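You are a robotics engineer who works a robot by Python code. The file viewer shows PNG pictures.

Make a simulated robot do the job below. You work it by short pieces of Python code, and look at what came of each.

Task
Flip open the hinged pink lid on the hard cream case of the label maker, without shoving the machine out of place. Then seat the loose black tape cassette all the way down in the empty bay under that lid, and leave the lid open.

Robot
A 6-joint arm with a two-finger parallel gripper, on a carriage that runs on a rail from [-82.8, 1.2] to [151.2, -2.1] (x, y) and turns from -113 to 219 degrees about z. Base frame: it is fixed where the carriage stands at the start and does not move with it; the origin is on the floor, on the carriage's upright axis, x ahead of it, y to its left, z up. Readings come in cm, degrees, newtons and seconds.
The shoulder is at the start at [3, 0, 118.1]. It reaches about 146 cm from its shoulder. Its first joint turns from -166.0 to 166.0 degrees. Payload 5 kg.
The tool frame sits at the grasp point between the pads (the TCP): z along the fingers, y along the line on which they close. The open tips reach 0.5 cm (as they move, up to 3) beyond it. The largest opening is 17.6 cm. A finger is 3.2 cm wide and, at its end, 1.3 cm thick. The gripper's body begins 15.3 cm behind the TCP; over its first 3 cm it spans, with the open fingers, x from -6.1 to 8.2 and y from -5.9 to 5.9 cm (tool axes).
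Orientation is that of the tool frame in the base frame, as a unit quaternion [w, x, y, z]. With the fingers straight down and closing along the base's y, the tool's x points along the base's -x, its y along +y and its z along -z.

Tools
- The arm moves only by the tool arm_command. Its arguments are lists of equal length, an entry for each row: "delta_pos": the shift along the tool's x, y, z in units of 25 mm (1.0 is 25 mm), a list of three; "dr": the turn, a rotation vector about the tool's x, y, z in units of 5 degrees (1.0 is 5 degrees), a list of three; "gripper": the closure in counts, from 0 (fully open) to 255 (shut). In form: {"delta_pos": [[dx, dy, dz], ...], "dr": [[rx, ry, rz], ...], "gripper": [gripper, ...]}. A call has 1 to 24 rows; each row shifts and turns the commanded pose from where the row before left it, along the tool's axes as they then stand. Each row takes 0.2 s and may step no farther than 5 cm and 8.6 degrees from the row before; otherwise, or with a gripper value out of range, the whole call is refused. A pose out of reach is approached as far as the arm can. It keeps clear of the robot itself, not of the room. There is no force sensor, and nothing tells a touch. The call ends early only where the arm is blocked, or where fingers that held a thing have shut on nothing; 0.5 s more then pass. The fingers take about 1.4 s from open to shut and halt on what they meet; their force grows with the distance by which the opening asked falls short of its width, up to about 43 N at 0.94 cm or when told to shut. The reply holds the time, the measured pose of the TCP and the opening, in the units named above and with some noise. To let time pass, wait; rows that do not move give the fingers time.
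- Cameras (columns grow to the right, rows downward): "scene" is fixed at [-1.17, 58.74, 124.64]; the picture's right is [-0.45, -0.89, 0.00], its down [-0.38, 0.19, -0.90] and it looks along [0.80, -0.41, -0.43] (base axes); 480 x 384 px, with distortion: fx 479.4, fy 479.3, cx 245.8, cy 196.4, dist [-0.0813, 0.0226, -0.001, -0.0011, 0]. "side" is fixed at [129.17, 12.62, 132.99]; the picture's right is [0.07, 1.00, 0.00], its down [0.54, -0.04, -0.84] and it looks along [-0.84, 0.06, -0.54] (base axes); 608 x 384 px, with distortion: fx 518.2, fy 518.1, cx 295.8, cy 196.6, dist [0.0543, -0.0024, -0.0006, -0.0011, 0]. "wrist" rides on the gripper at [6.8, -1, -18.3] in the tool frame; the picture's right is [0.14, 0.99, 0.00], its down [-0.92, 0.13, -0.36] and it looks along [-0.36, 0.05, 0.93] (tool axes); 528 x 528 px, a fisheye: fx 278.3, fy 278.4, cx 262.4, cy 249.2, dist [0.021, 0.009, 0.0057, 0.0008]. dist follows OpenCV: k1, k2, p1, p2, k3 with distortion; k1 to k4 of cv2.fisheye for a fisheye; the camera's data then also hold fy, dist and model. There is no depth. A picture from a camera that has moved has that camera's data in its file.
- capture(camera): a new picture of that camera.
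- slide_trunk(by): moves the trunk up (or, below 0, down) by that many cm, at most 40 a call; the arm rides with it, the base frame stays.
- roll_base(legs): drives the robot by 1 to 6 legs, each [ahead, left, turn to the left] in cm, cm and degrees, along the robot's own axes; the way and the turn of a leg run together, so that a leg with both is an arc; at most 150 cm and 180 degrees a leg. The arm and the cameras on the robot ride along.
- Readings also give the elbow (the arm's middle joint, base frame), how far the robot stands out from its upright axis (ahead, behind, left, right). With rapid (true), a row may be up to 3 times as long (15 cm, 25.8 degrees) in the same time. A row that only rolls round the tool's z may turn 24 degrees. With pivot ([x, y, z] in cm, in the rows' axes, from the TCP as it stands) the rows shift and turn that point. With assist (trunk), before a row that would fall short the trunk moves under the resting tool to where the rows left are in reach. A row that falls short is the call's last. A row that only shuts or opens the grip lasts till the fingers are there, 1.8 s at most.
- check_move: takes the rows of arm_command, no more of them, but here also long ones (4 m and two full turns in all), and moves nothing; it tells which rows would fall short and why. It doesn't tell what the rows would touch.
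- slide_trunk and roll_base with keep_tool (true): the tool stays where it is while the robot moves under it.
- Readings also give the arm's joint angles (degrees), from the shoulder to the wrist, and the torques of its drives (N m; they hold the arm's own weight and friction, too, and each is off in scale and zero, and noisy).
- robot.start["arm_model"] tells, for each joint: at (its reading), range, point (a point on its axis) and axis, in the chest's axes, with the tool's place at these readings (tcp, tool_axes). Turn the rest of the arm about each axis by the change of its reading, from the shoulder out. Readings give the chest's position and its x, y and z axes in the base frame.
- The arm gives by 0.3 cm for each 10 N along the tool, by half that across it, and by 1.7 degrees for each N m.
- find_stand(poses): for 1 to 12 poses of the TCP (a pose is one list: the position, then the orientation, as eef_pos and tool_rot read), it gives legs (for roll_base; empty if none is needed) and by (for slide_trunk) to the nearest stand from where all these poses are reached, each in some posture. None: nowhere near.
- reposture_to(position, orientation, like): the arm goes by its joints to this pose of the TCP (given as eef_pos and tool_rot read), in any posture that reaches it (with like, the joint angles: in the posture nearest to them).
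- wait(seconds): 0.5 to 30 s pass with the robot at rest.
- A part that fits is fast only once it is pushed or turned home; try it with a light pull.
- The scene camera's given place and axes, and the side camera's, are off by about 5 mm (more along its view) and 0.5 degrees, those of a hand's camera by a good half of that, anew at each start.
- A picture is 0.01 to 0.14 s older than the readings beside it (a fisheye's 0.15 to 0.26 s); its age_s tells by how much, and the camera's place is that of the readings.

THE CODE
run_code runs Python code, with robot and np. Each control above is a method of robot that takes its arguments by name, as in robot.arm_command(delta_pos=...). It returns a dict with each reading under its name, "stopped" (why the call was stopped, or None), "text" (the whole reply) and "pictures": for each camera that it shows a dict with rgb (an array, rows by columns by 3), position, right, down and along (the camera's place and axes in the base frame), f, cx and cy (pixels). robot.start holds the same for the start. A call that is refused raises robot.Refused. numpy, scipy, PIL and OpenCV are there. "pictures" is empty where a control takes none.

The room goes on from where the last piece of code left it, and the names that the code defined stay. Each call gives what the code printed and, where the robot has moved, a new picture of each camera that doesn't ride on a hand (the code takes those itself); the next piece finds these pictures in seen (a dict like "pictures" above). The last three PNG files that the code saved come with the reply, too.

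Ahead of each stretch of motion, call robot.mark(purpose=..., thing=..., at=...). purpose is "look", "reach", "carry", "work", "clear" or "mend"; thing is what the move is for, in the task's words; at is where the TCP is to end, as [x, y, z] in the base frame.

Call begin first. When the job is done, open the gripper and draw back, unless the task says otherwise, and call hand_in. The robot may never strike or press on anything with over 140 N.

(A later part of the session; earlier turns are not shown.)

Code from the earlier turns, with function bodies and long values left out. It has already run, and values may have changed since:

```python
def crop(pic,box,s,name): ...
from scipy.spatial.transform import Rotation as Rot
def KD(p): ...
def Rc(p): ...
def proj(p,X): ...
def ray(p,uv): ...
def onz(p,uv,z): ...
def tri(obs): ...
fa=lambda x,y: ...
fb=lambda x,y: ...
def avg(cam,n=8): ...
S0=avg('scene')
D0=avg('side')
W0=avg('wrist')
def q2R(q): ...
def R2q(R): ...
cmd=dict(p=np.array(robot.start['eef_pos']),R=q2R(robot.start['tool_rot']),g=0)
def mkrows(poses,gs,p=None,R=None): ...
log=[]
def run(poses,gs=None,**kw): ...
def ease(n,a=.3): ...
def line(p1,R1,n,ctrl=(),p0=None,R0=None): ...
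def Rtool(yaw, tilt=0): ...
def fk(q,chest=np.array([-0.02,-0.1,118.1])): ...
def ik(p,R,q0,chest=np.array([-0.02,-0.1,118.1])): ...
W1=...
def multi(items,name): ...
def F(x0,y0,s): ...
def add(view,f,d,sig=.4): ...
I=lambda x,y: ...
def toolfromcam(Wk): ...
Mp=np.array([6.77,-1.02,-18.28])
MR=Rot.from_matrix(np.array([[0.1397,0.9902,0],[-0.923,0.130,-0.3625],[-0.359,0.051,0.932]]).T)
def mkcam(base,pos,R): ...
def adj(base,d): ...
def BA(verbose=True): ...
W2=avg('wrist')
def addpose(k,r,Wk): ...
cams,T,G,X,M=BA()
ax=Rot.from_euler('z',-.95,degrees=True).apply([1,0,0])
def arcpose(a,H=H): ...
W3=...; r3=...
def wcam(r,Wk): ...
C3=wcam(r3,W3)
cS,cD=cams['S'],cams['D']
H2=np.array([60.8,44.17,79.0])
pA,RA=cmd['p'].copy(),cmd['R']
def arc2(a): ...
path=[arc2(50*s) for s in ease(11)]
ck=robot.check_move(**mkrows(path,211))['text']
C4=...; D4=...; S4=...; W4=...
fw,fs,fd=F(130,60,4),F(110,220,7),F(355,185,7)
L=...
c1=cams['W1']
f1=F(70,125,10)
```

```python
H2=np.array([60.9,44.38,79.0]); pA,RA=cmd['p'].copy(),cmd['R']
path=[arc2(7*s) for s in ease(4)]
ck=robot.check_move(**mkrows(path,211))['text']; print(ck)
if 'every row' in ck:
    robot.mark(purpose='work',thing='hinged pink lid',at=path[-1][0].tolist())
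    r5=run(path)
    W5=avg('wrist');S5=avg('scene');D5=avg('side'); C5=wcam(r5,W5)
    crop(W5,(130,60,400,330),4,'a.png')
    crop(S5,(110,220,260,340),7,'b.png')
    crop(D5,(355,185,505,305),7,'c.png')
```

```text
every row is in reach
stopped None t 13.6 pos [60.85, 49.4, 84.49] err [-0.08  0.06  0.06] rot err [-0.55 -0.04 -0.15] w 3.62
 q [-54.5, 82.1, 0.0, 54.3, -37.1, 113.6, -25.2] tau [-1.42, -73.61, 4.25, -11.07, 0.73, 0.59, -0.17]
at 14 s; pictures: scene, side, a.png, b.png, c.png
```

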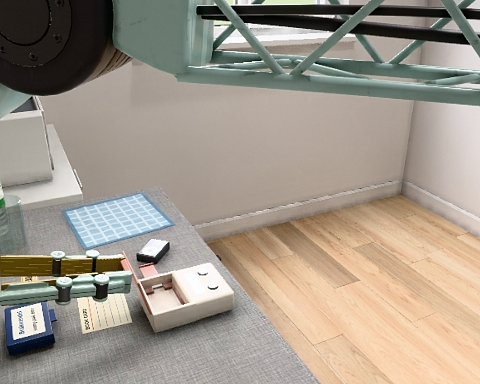

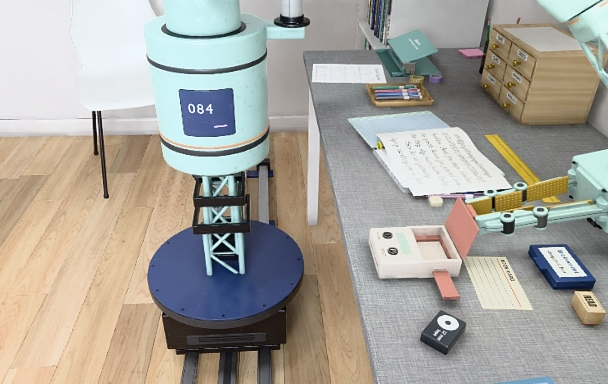

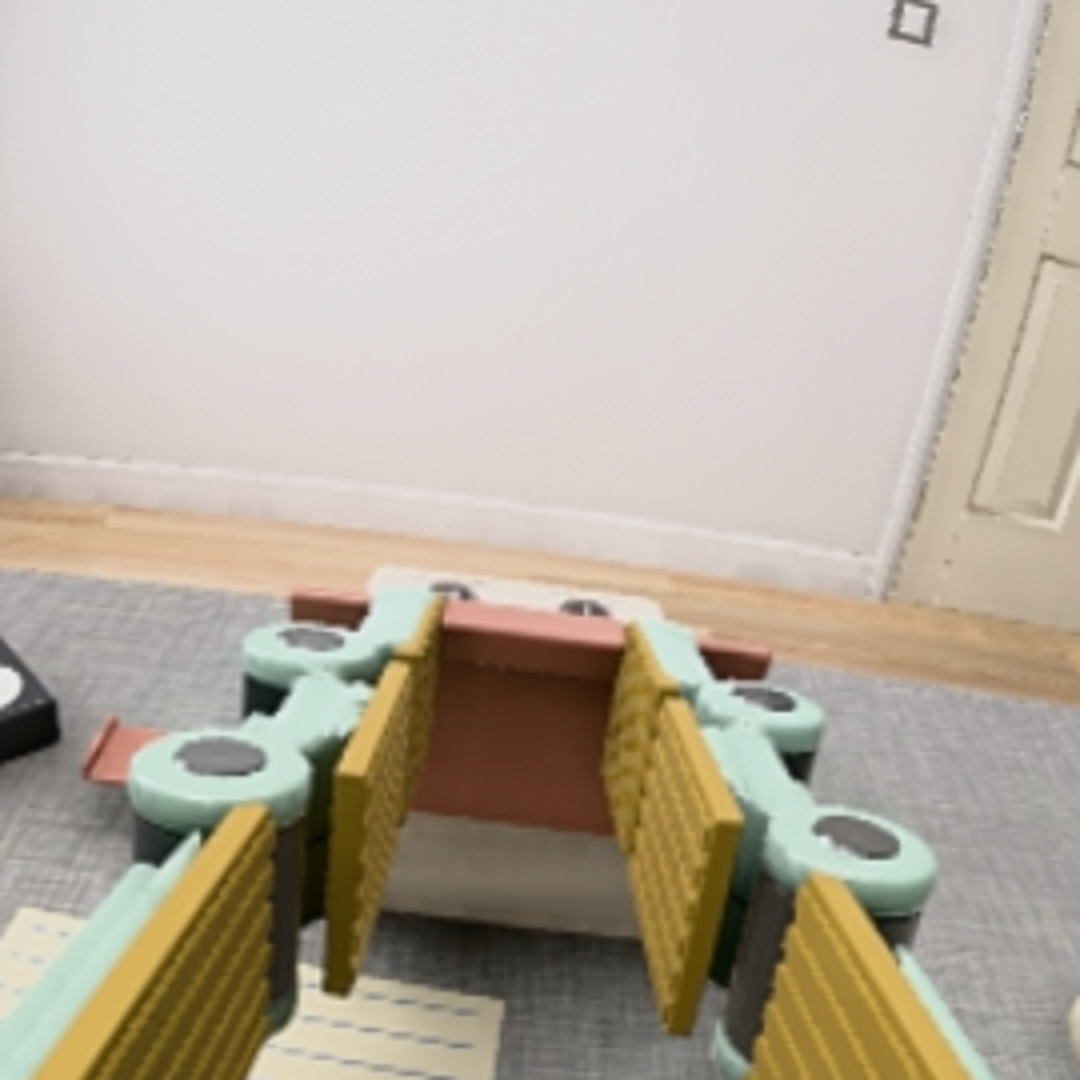

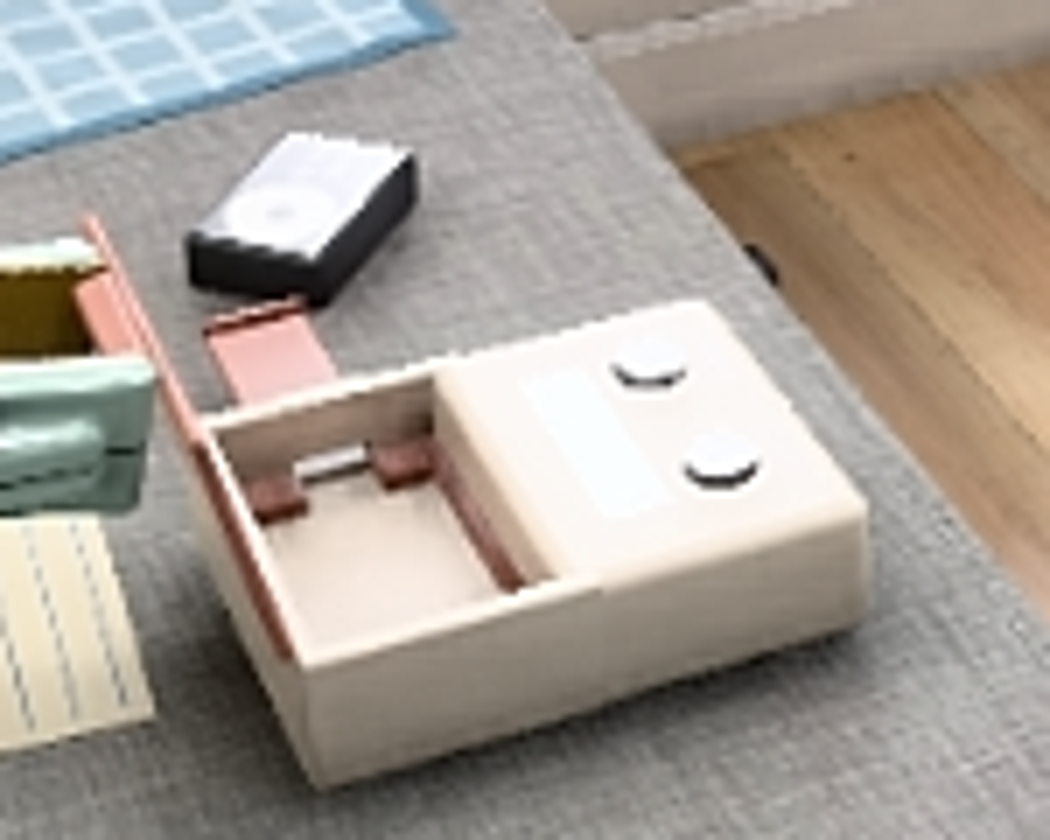

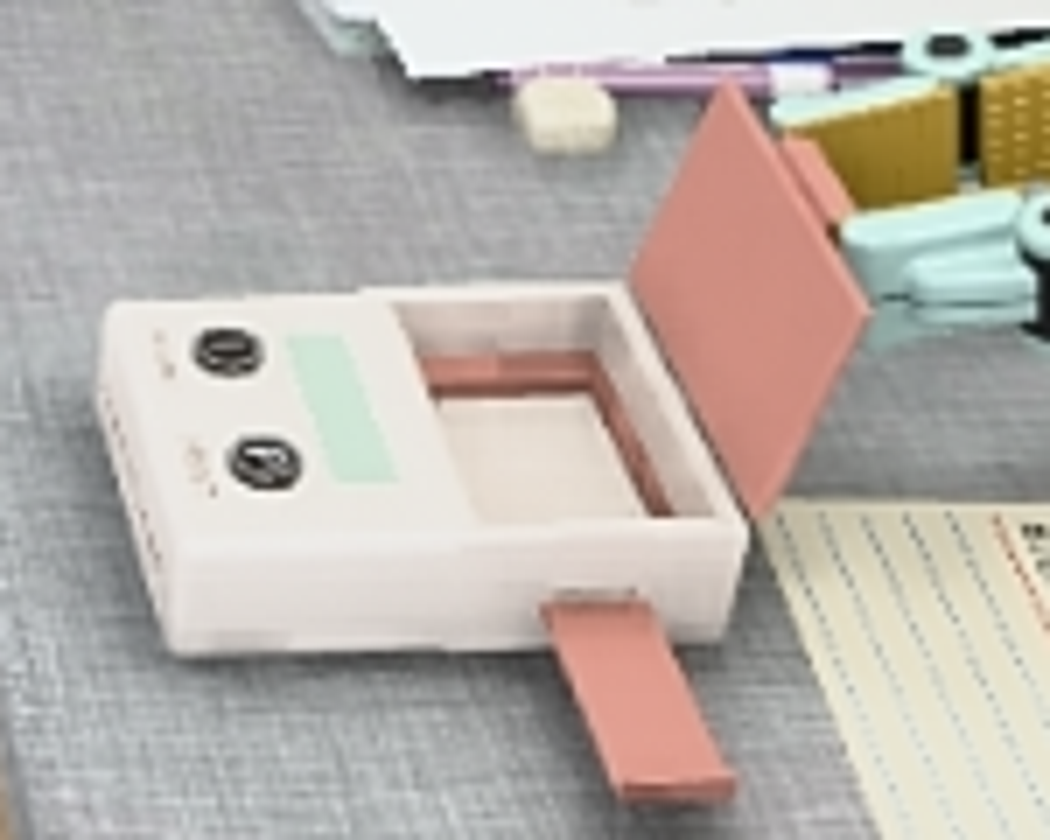

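```python
crop(W3,(200,175,330,245),9,'a.png')
fw=F(150,100,4)
a,b=onz(C3,fw(272,372),78.95),onz(C3,fw(627,420),78.95);print(a,b,np.linalg.norm(a-b))
a,b=onz(C3,fw(266,425),78.95),onz(C3,fw(624,470),78.95);print(a,b,np.linalg.norm(a-b))
a,b=onz(C3,fw(242,425),78.95),onz(C3,fw(650,475),78.95);print(a,b,np.linalg.norm(a-b))
multi([(D0,(165,130,210,185),14),(S0,(300,60,340,115),14)],'b.png')
crop(S5,(135,265,205,320),15,'c.png')
```

```text
[65.15 38.02 78.95] [56.46 38.18 78.95] 8.69318531027446
[65.14 39.32 78.95] [56.41 39.42 78.95] 8.72592031193448
[65.72 39.37 78.95] [55.75 39.46 78.95] 9.965067798798096
at 14 s; pictures: a.png, b.png, c.png
```

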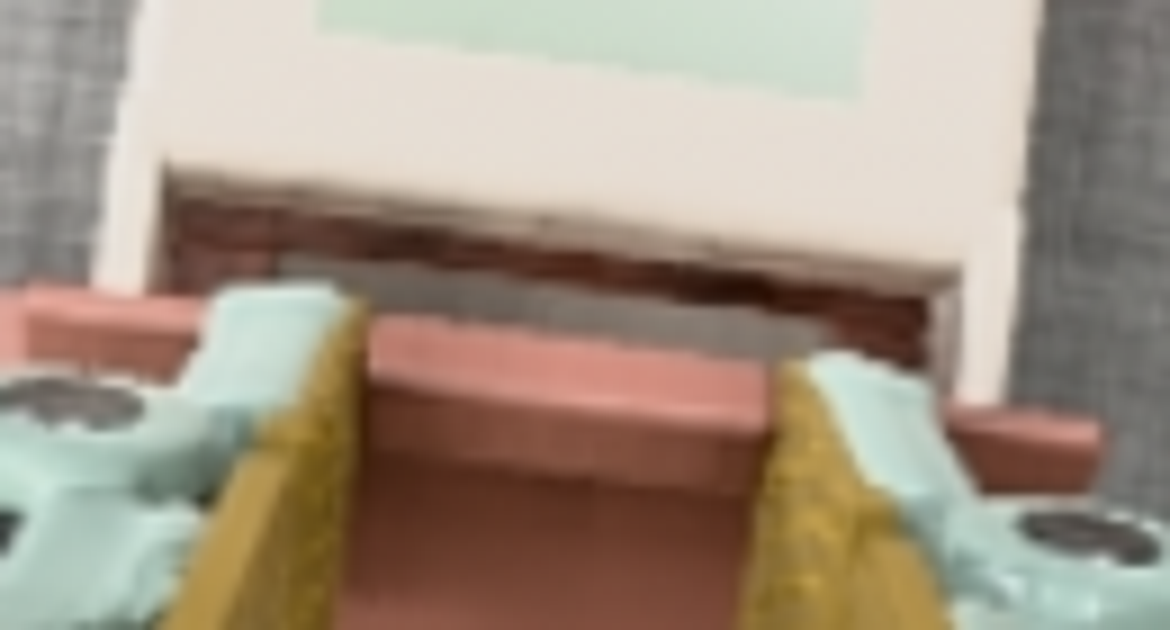

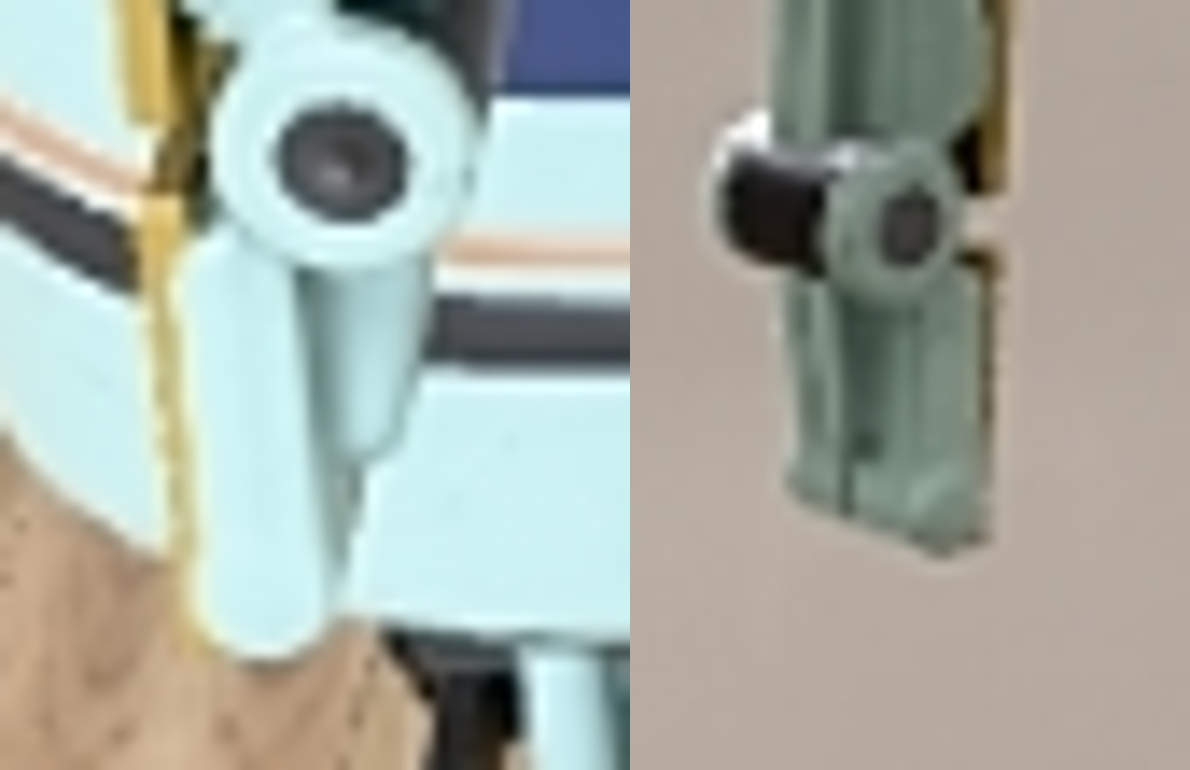

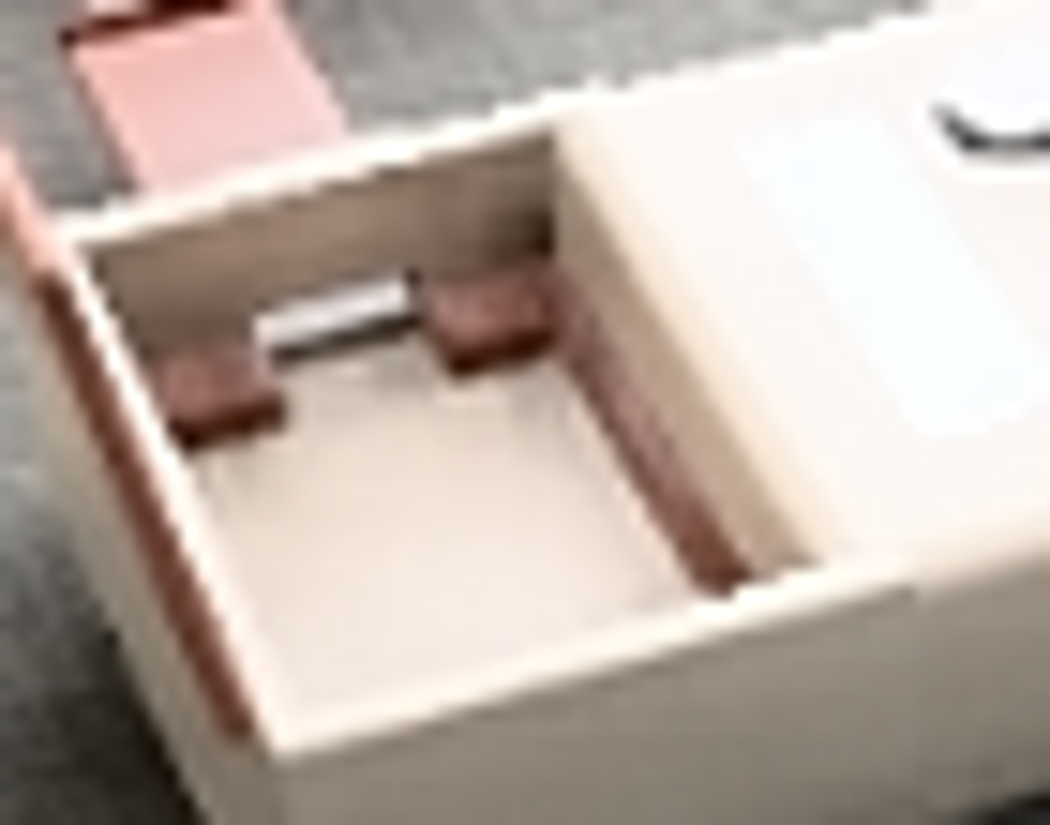

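```python
def tipline(t1,R1,n,ctrl=(),e=3.0,**kw):
    t0=cmd['p']+cmd['R'].apply([0,0,e])
    return [(t-R.apply([0,0,e]),R) for t,R in line(t1,R1,n,ctrl,p0=t0)]
print(cmd['p']+cmd['R'].apply([0,0,3]))
pa=tipline((62.5,48.6,90),Rtool(-4,-60),8,ctrl=[(60.9,49.8,85)])
q=r5['joint angles']
for p_,R_ in pa:
    q,c=ik(p_,R_,q); print(p_+R_.apply([-1.6,0,3]),q)
rows=[(cmd['p'],cmd['R'])]+pa; gs=[185]+list(np.linspace(178,150,8))
ck=robot.check_move(**mkrows(rows,gs))['text']; print(ck)
if 'every row' in ck:
    robot.mark(purpose='clear',thing='hinged pink lid',at=pa[-1][0].tolist())
    r=run(rows,gs)
    cas=np.array([77.95,37.76,76.8]); Rc_=Rtool(-44.6,0)
    pb=tipline(cas+[0,0,2.2],Rc_,15,ctrl=[(70,45,93),(77.95,37.76,86)])
    ck=robot.check_move(**mkrows(pb,146))['text']; print(ck)
    if r['stopped'] is None and 'every row' in ck:
        robot.mark(purpose='reach',thing='black tape cassette',at=[77.95,37.76,79.2])
        r6=run(pb,146)
        W6=avg('wrist');S6=avg('scene');D6=avg('side'); C6=wcam(r6,W6); cmd6=dict(cmd)
        crop(W6,(170,150,490,360),4,'a.png')
        crop(S6,(110,200,260,340),7,'b.png')
        crop(D6,(355,185,505,365),6,'c.png')
```

```text
[60.88 46.41 83.76]
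[60.89 47.04 82.3 ] [-54.48  81.57   0.    54.51 -36.6  112.71 -25.17]
[60.93 47.75 82.67] [-54.49  80.75   0.    54.39 -35.63 111.89 -25.19]
[61.08 48.62 83.43] [-54.37  79.22   0.    54.71 -34.19 110.39 -25.16]
[61.32 49.24 84.45] [-54.08  77.3    0.    55.64 -32.79 108.57 -25.1 ]
[61.67 49.56 85.72] [-53.63  75.06   0.    57.11 -31.48 106.5  -25.07]
[62.11 49.59 87.18] [-53.02  72.64   0.    58.94 -30.33 104.33 -25.13]
[62.44 49.47 88.24] [-52.54  70.94   0.    60.29 -29.63 102.87 -25.24]
[62.56 49.4  88.61] [-52.37  70.36   0.    60.77 -29.41 102.38 -25.29]
every row is in reach
stopped None t 16.3 pos [62.74, 51.1, 91.45] err [ 0.06 -0.09 -0.05] rot err [-0.03 -0.17 -0.02] w 7.27
 q [-52.3, 70.3, 0.0, 61.1, -29.5, 102.1, -25.0] tau [-0.88, -78.14, 4.31, -14.43, -1.41, 2.52, -0.28]
every row is in reach
stopped stopped in row 9: the arm was blocked; the commanded pose is now the measured one t 18.4 pos [72.31, 44.17, 90.73] err [-5.64  6.41  8.73] rot err [-31.59  14.3   19.95] w 7.55
 q [-39.9, 60.5, 0.0, 71.4, -19.7, 77.9, -16.6] tau [4.67, -77.29, 4.05, -16.24, -0.7, 1.66, -0.31]
at 18 s; pictures: scene, side, a.png, b.png, c.png
```

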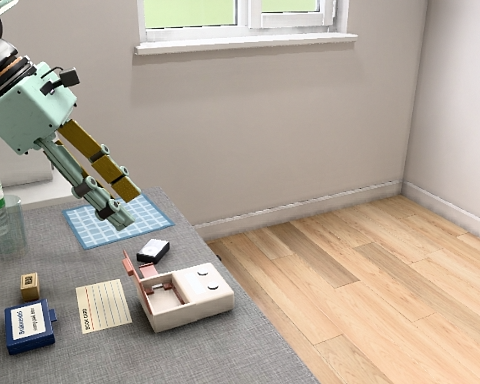

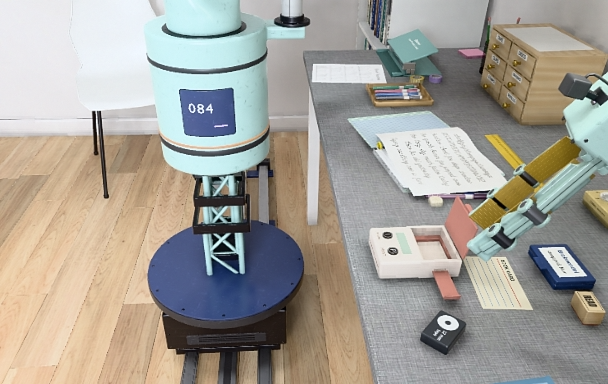

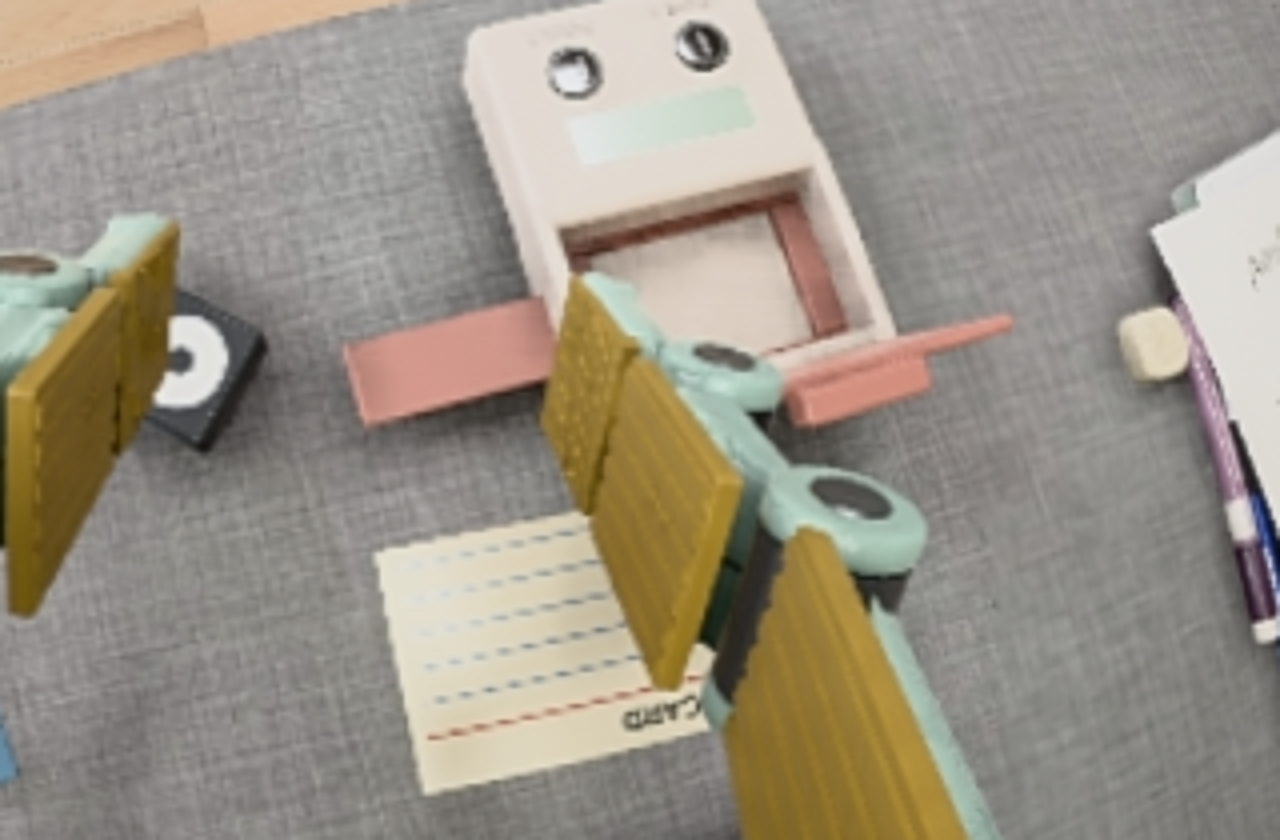

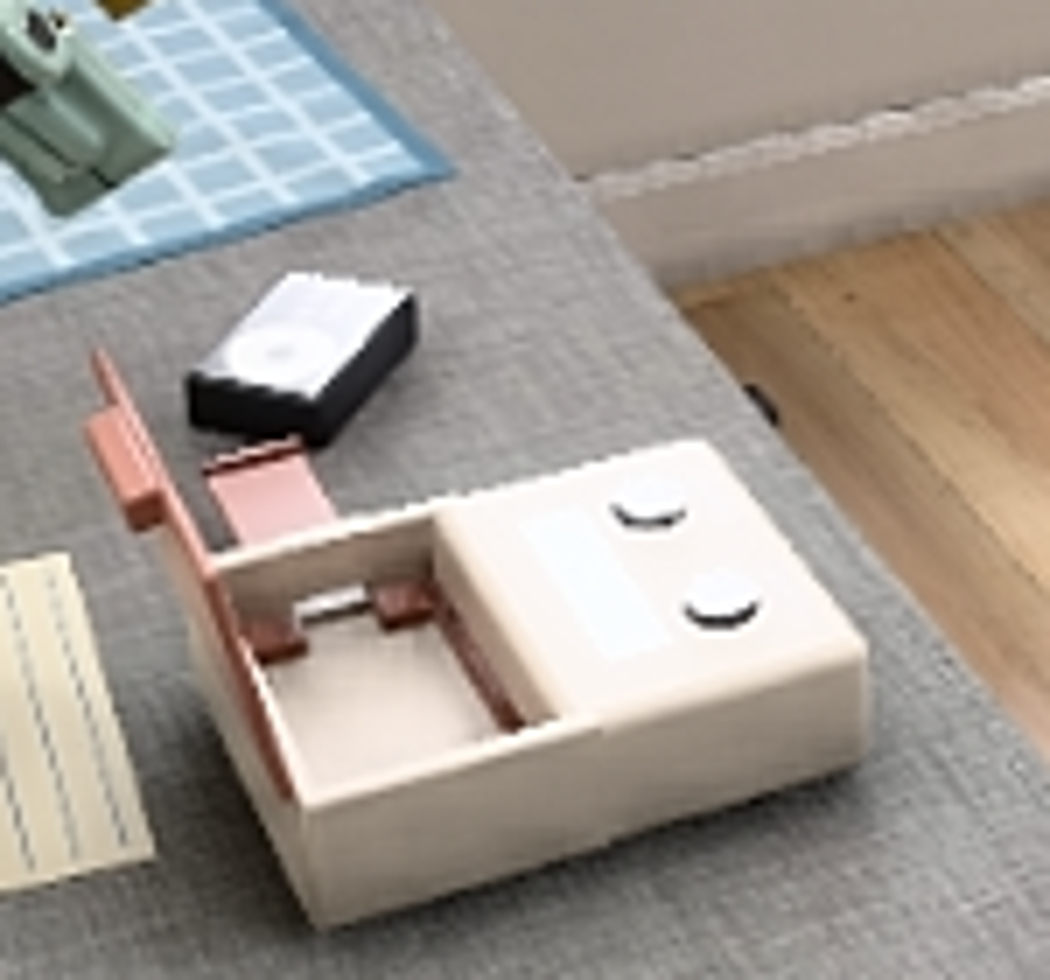

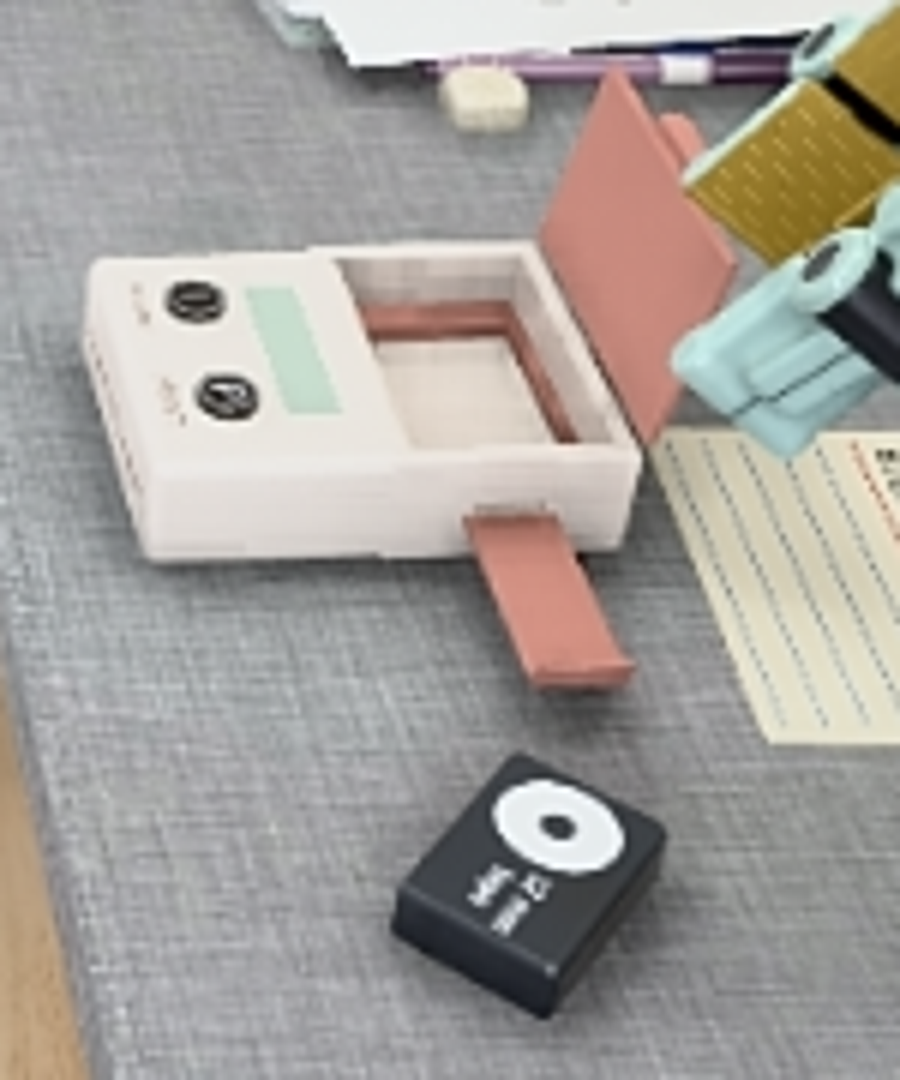

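```python
print(r6['text'])
cmd.update(p=np.array(r6['eef_pos']),R=q2R(r6['tool_rot'])); C6=wcam(r6,W6)
for i,(p_,R_) in enumerate(pb): print(i+1,p_,(R_*cmd['R'].inv()).as_rotvec(degrees=True),'wrist',p_-R_.apply([0,0,33.3]))
multi([(S0,(0,60,130,300),4),(S6,(0,60,130,300),4)],'a.png')
crop(W6,(0,0,528,528),2,'b.png')
multi([(W0,(440,260,528,420),6),(W1,(0,240,130,400),6)],'c.png')
```

```text
clock: 18.4
eef_pos: [72.31, 44.17, 90.73]
tool_rot: [-0.217, -0.52, 0.801, -0.202]
gripper_width: 7.55
joint angles: [-39.9, 60.5, 0.0, 71.4, -19.7, 77.9, -16.6]
joint torques: [4.67, -77.29, 4.05, -16.24, -0.7, 1.66, -0.31]
elbow: [47.98, 37.7, 146.12]
joints allow a turn about the tool's z of: [180.0, -150.0]
trunk travel left (down, up): [-14.8, 20.2]
robot x, y, heading: [0.26, -0.03, 0.2]
stands out: [174.4, 106.0, 69.4, 24.7]
chest position: [-0.16, -0.08, 118.08]
chest axes: [[1.0, 0.0022, 0.0003], [-0.0022, 1.0, -0.0002], [-0.0003, 0.0002, 1.0]]
stopped in row 9: the arm was blocked; the commanded pose is now the measured one
1 [62.93 51.06 91.62] [-23.45  11.04  16.31] wrist [ 65.06  79.64 108.57]
2 [63.68 50.65 91.94] [-21.69  10.23  15.15] wrist [ 66.14  78.64 109.8 ]
3 [64.91 49.91 92.34] [-18.74   8.87  13.21] wrist [ 67.88  76.86 111.67]
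4 [66.63 48.79 92.63] [-14.62   6.97  10.5 ] wrist [ 70.17  74.12 113.96]
5 [68.7  47.3  92.61] [-9.46  4.6   7.11] wrist [ 72.77  70.37 116.28]
6 [70.72 45.69 92.17] [-4.16  2.17  3.62] wrist [ 75.08  66.21 118.04]
7 [72.57 44.09 91.36] [ 1.14 -0.27  0.14] wrist [ 76.98  61.84 119.19]
8 [74.23 42.53 90.23] [ 6.44 -2.71 -3.36] wrist [ 78.43  57.36 119.75]
9 [75.63 41.1  88.83] [11.73 -5.15 -6.85] wrist [ 79.38  52.88 119.75]
10 [76.74 39.83 87.2 ] [ 17.03  -7.59 -10.34] wrist [ 79.8   48.49 119.21]
11 [77.5  38.83 85.46] [ 22.18  -9.96 -13.74] wrist [ 79.66  44.41 118.22]
12 [77.86 38.23 83.98] [ 26.3  -11.86 -16.46] wrist [ 79.15  41.35 117.1 ]
13 [77.96 37.92 82.89] [ 29.24 -13.21 -18.4 ] wrist [ 78.56  39.3  116.15]
14 [77.96 37.79 82.22] [ 31.   -14.03 -19.57] wrist [ 78.11  38.14 115.52]
15 [77.95 37.76 82.  ] [ 31.59 -14.3  -19.95] wrist [ 77.95  37.76 115.3 ]
at 18 s; pictures: a.png, b.png, c.png
```

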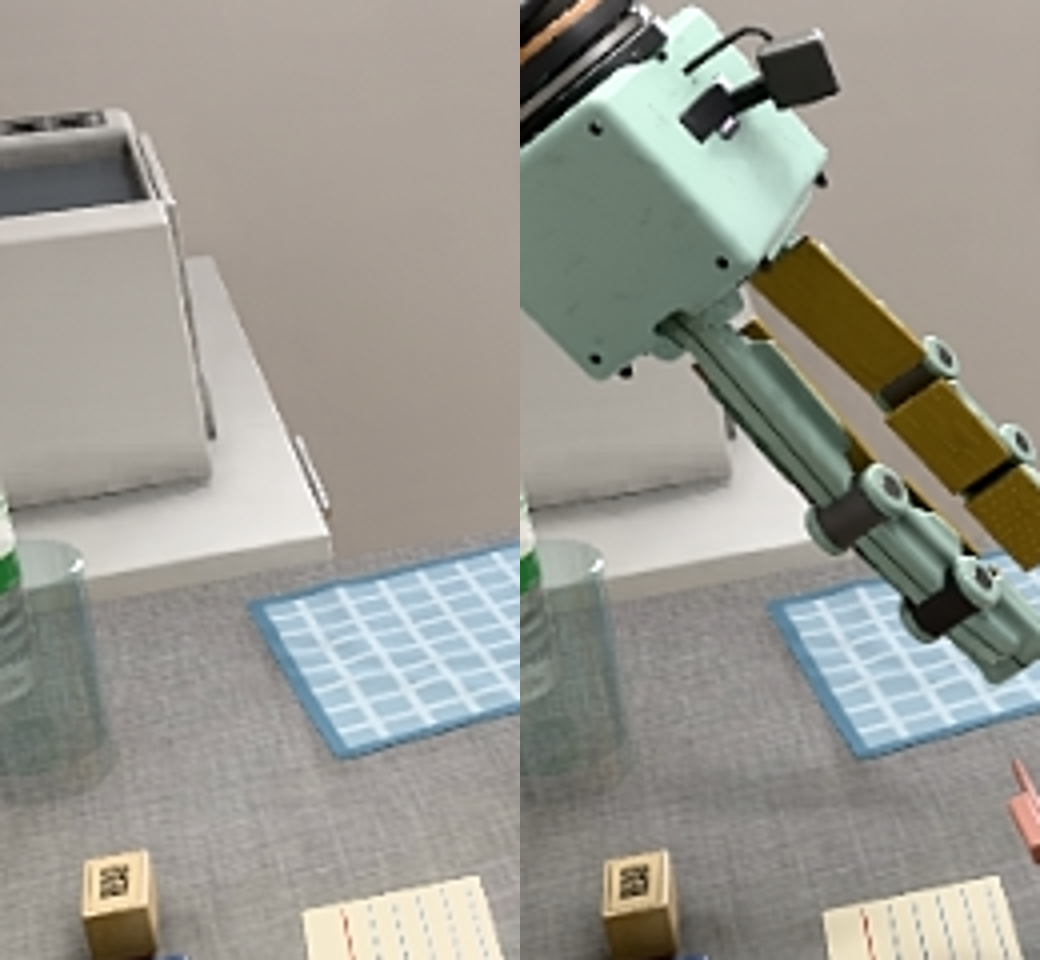

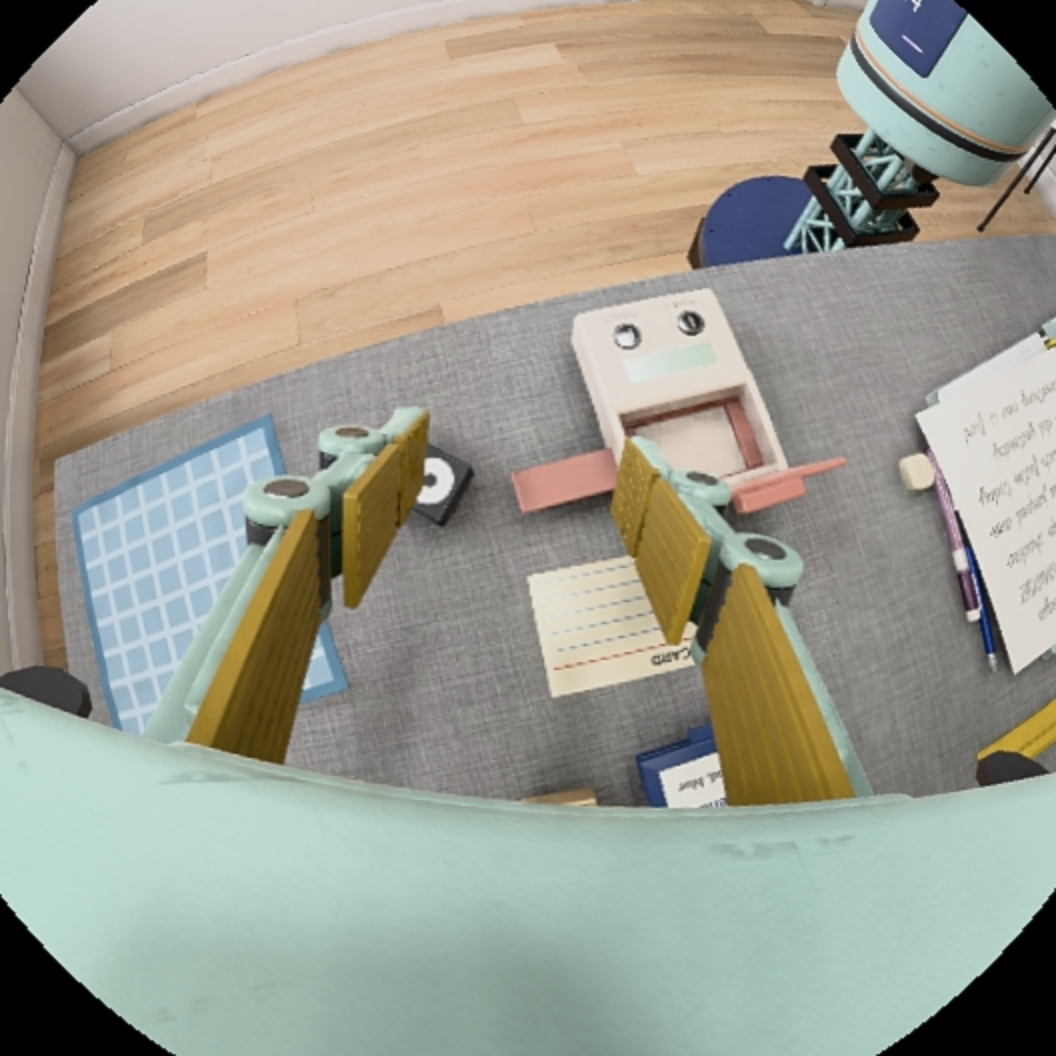

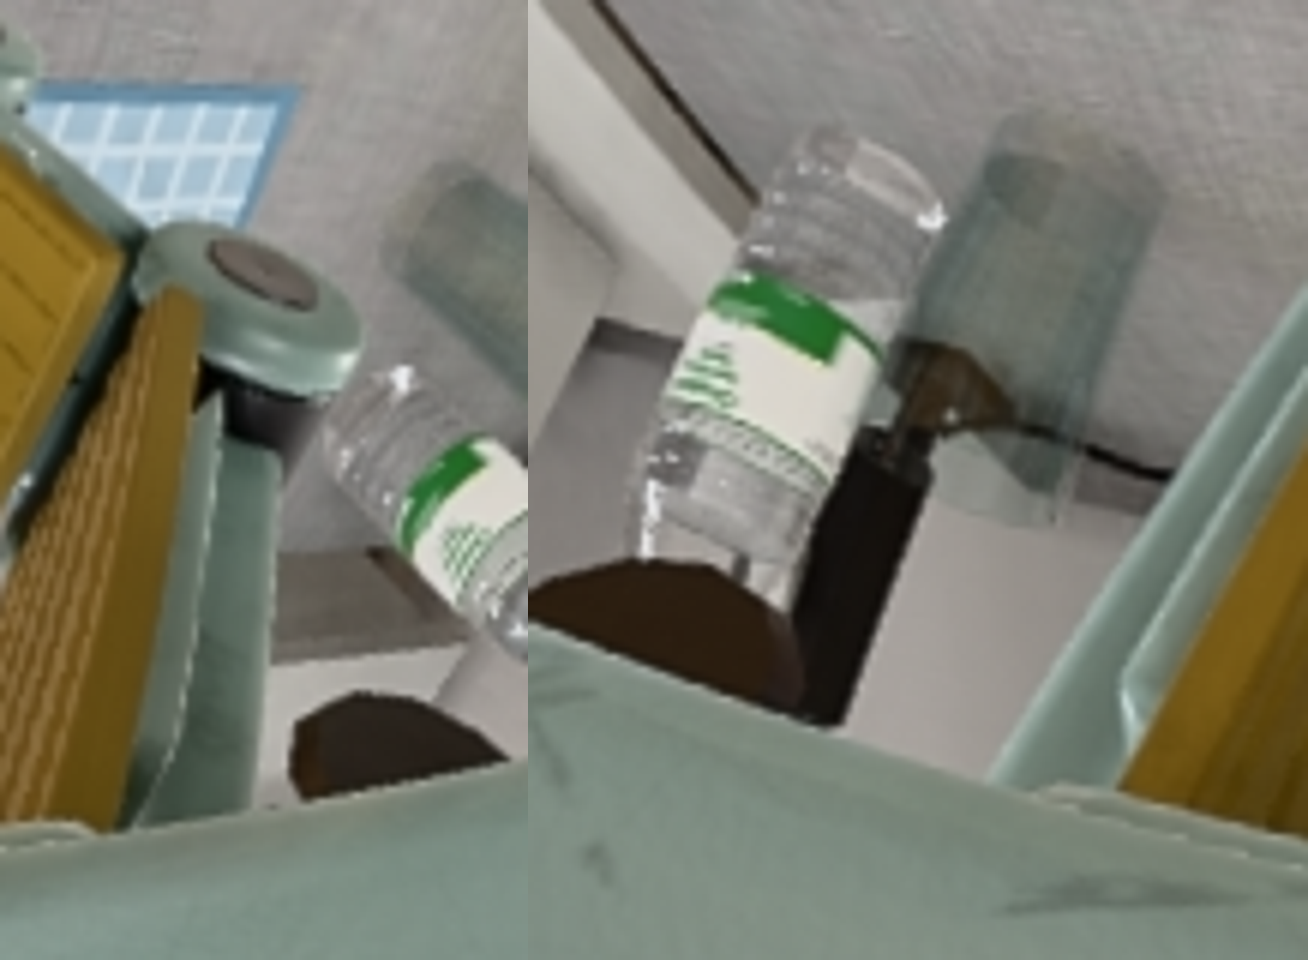

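```python
r7=robot.wait(seconds=0.5); print(r7['text'])
f=F(-88,240,6)
for n,uv in {'base':(950,380),'base2':(1010,415),'bottle':(870,185),'glass':(1075,180),'cable':(1170,472)}.items(): print(n,onz(cams['W1'],f(*uv),75.1))
for uv in[(895,465),(810,715)]: print(ray(cams['W1'],f(*uv)))
print(cams['W1']['position'])
def gam(p,g=.55): q=dict(p); q['rgb']=((p['rgb']/255.)**g*255).astype(np.uint8); return q
multi([(gam(W1),(20,270,120,390),7),(gam(W2),(0,270,100,390),7)],'a.png')
multi([(W3,(0,0,528,528),1),(W4,(0,0,528,528),1),(W5,(0,0,528,528),1)],'b.png')
for r in [robot.start]+log+[r7]: print(r['joint angles'],r['joint torques'],r['chest position'],r['chest axes'][0])
```

```text
clock: 19.0
eef_pos: [72.32, 44.2, 90.7]
tool_rot: [-0.216, -0.52, 0.801, -0.201]
gripper_width: 7.55
joint angles: [-39.9, 60.4, 0.0, 71.5, -19.7, 77.8, -16.6]
joint torques: [2.51, -77.65, 4.15, -15.73, -0.84, 1.62, -0.34]
elbow: [47.86, 37.67, 146.14]
trunk travel left (down, up): [-14.8, 20.2]
robot x, y, heading: [0.26, -0.02, 0.2]
stands out: [174.4, 106.0, 69.3, 24.7]
chest position: [-0.14, -0.07, 118.05]
chest axes: [[1.0, 0.0026, 0.0002], [-0.0026, 1.0, -0.0002], [-0.0002, 0.0002, 1.0]]
base [108.39  83.95  75.1 ]
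base2 [106.34  86.63  75.1 ]
bottle [102.68  66.71  75.1 ]
glass [91.92 63.67 75.1 ]
cable [98.69 89.49 75.1 ]
[ 0.59  0.77 -0.24]
[ 0.6   0.79 -0.1 ]
[60.9  20.22 99.6 ]
[4.8, 33.2, 0.0, 107.6, 0.0, 39.2, -4.8] [-1.97, -53.96, 4.19, -14.64, -0.14, -0.02, -0.34] [-0.02, -0.1, 118.1] [1.0, 0.0, 0.0]
[-17.7, 43.9, 0.0, 127.3, 92.8, 28.5, -162.0] [-3.03, -53.58, 4.39, -5.94, 0.21, 1.66, -0.4] [-0.02, -0.1, 118.1] [1.0, -0.0001, 0.0]
[-19.9, 48.7, 0.0, 125.3, 100.2, 28.1, -167.9] [-1.97, -55.43, 4.37, -4.97, -0.01, 1.65, -0.3] [-0.02, -0.11, 118.1] [1.0, 0.0, 0.0]
[-19.7, 48.7, 0.0, 125.4, 100.8, 28.6, -168.8] [-1.61, -54.64, 4.14, -4.1, -0.12, 1.01, -0.27] [-0.03, -0.1, 118.1] [1.0, 0.0001, 0.0001]
[-42.8, 49.9, 0.0, 101.2, -20.5, 45.2, -29.6] [-2.58, -62.92, 4.46, -10.21, 0.01, 0.31, -0.24] [-0.02, -0.09, 118.1] [1.0, -0.0002, 0.0]
[-53.7, 76.9, 0.0, 61.2, -33.9, 105.1, -23.4] [-0.2, -79.0, 4.56, -12.33, -0.93, 2.13, -0.21] [-0.02, -0.07, 118.09] [1.0, 0.0001, 0.0]
[-54.5, 82.1, 0.0, 54.3, -37.1, 113.6, -25.2] [-1.42, -73.61, 4.25, -11.07, 0.73, 0.59, -0.17] [-0.03, -0.09, 118.1] [1.0, 0.0, 0.0001]
[-52.3, 70.3, 0.0, 61.1, -29.5, 102.1, -25.0] [-0.88, -78.14, 4.31, -14.43, -1.41, 2.52, -0.28] [-0.02, -0.1, 118.09] [1.0, 0.0001, 0.0]
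[-39.9, 60.5, 0.0, 71.4, -19.7, 77.9, -16.6] [4.67, -77.29, 4.05, -16.24, -0.7, 1.66, -0.31] [-0.16, -0.08, 118.08] [1.0, 0.0022, 0.0003]
[-39.9, 60.4, 0.0, 71.5, -19.7, 77.8, -16.6] [2.51, -77.65, 4.15, -15.73, -0.84, 1.62, -0.34] [-0.14, -0.07, 118.05] [1.0, 0.0026, 0.0002]
at 19 s; pictures: scene, side, a.png, b.png
```

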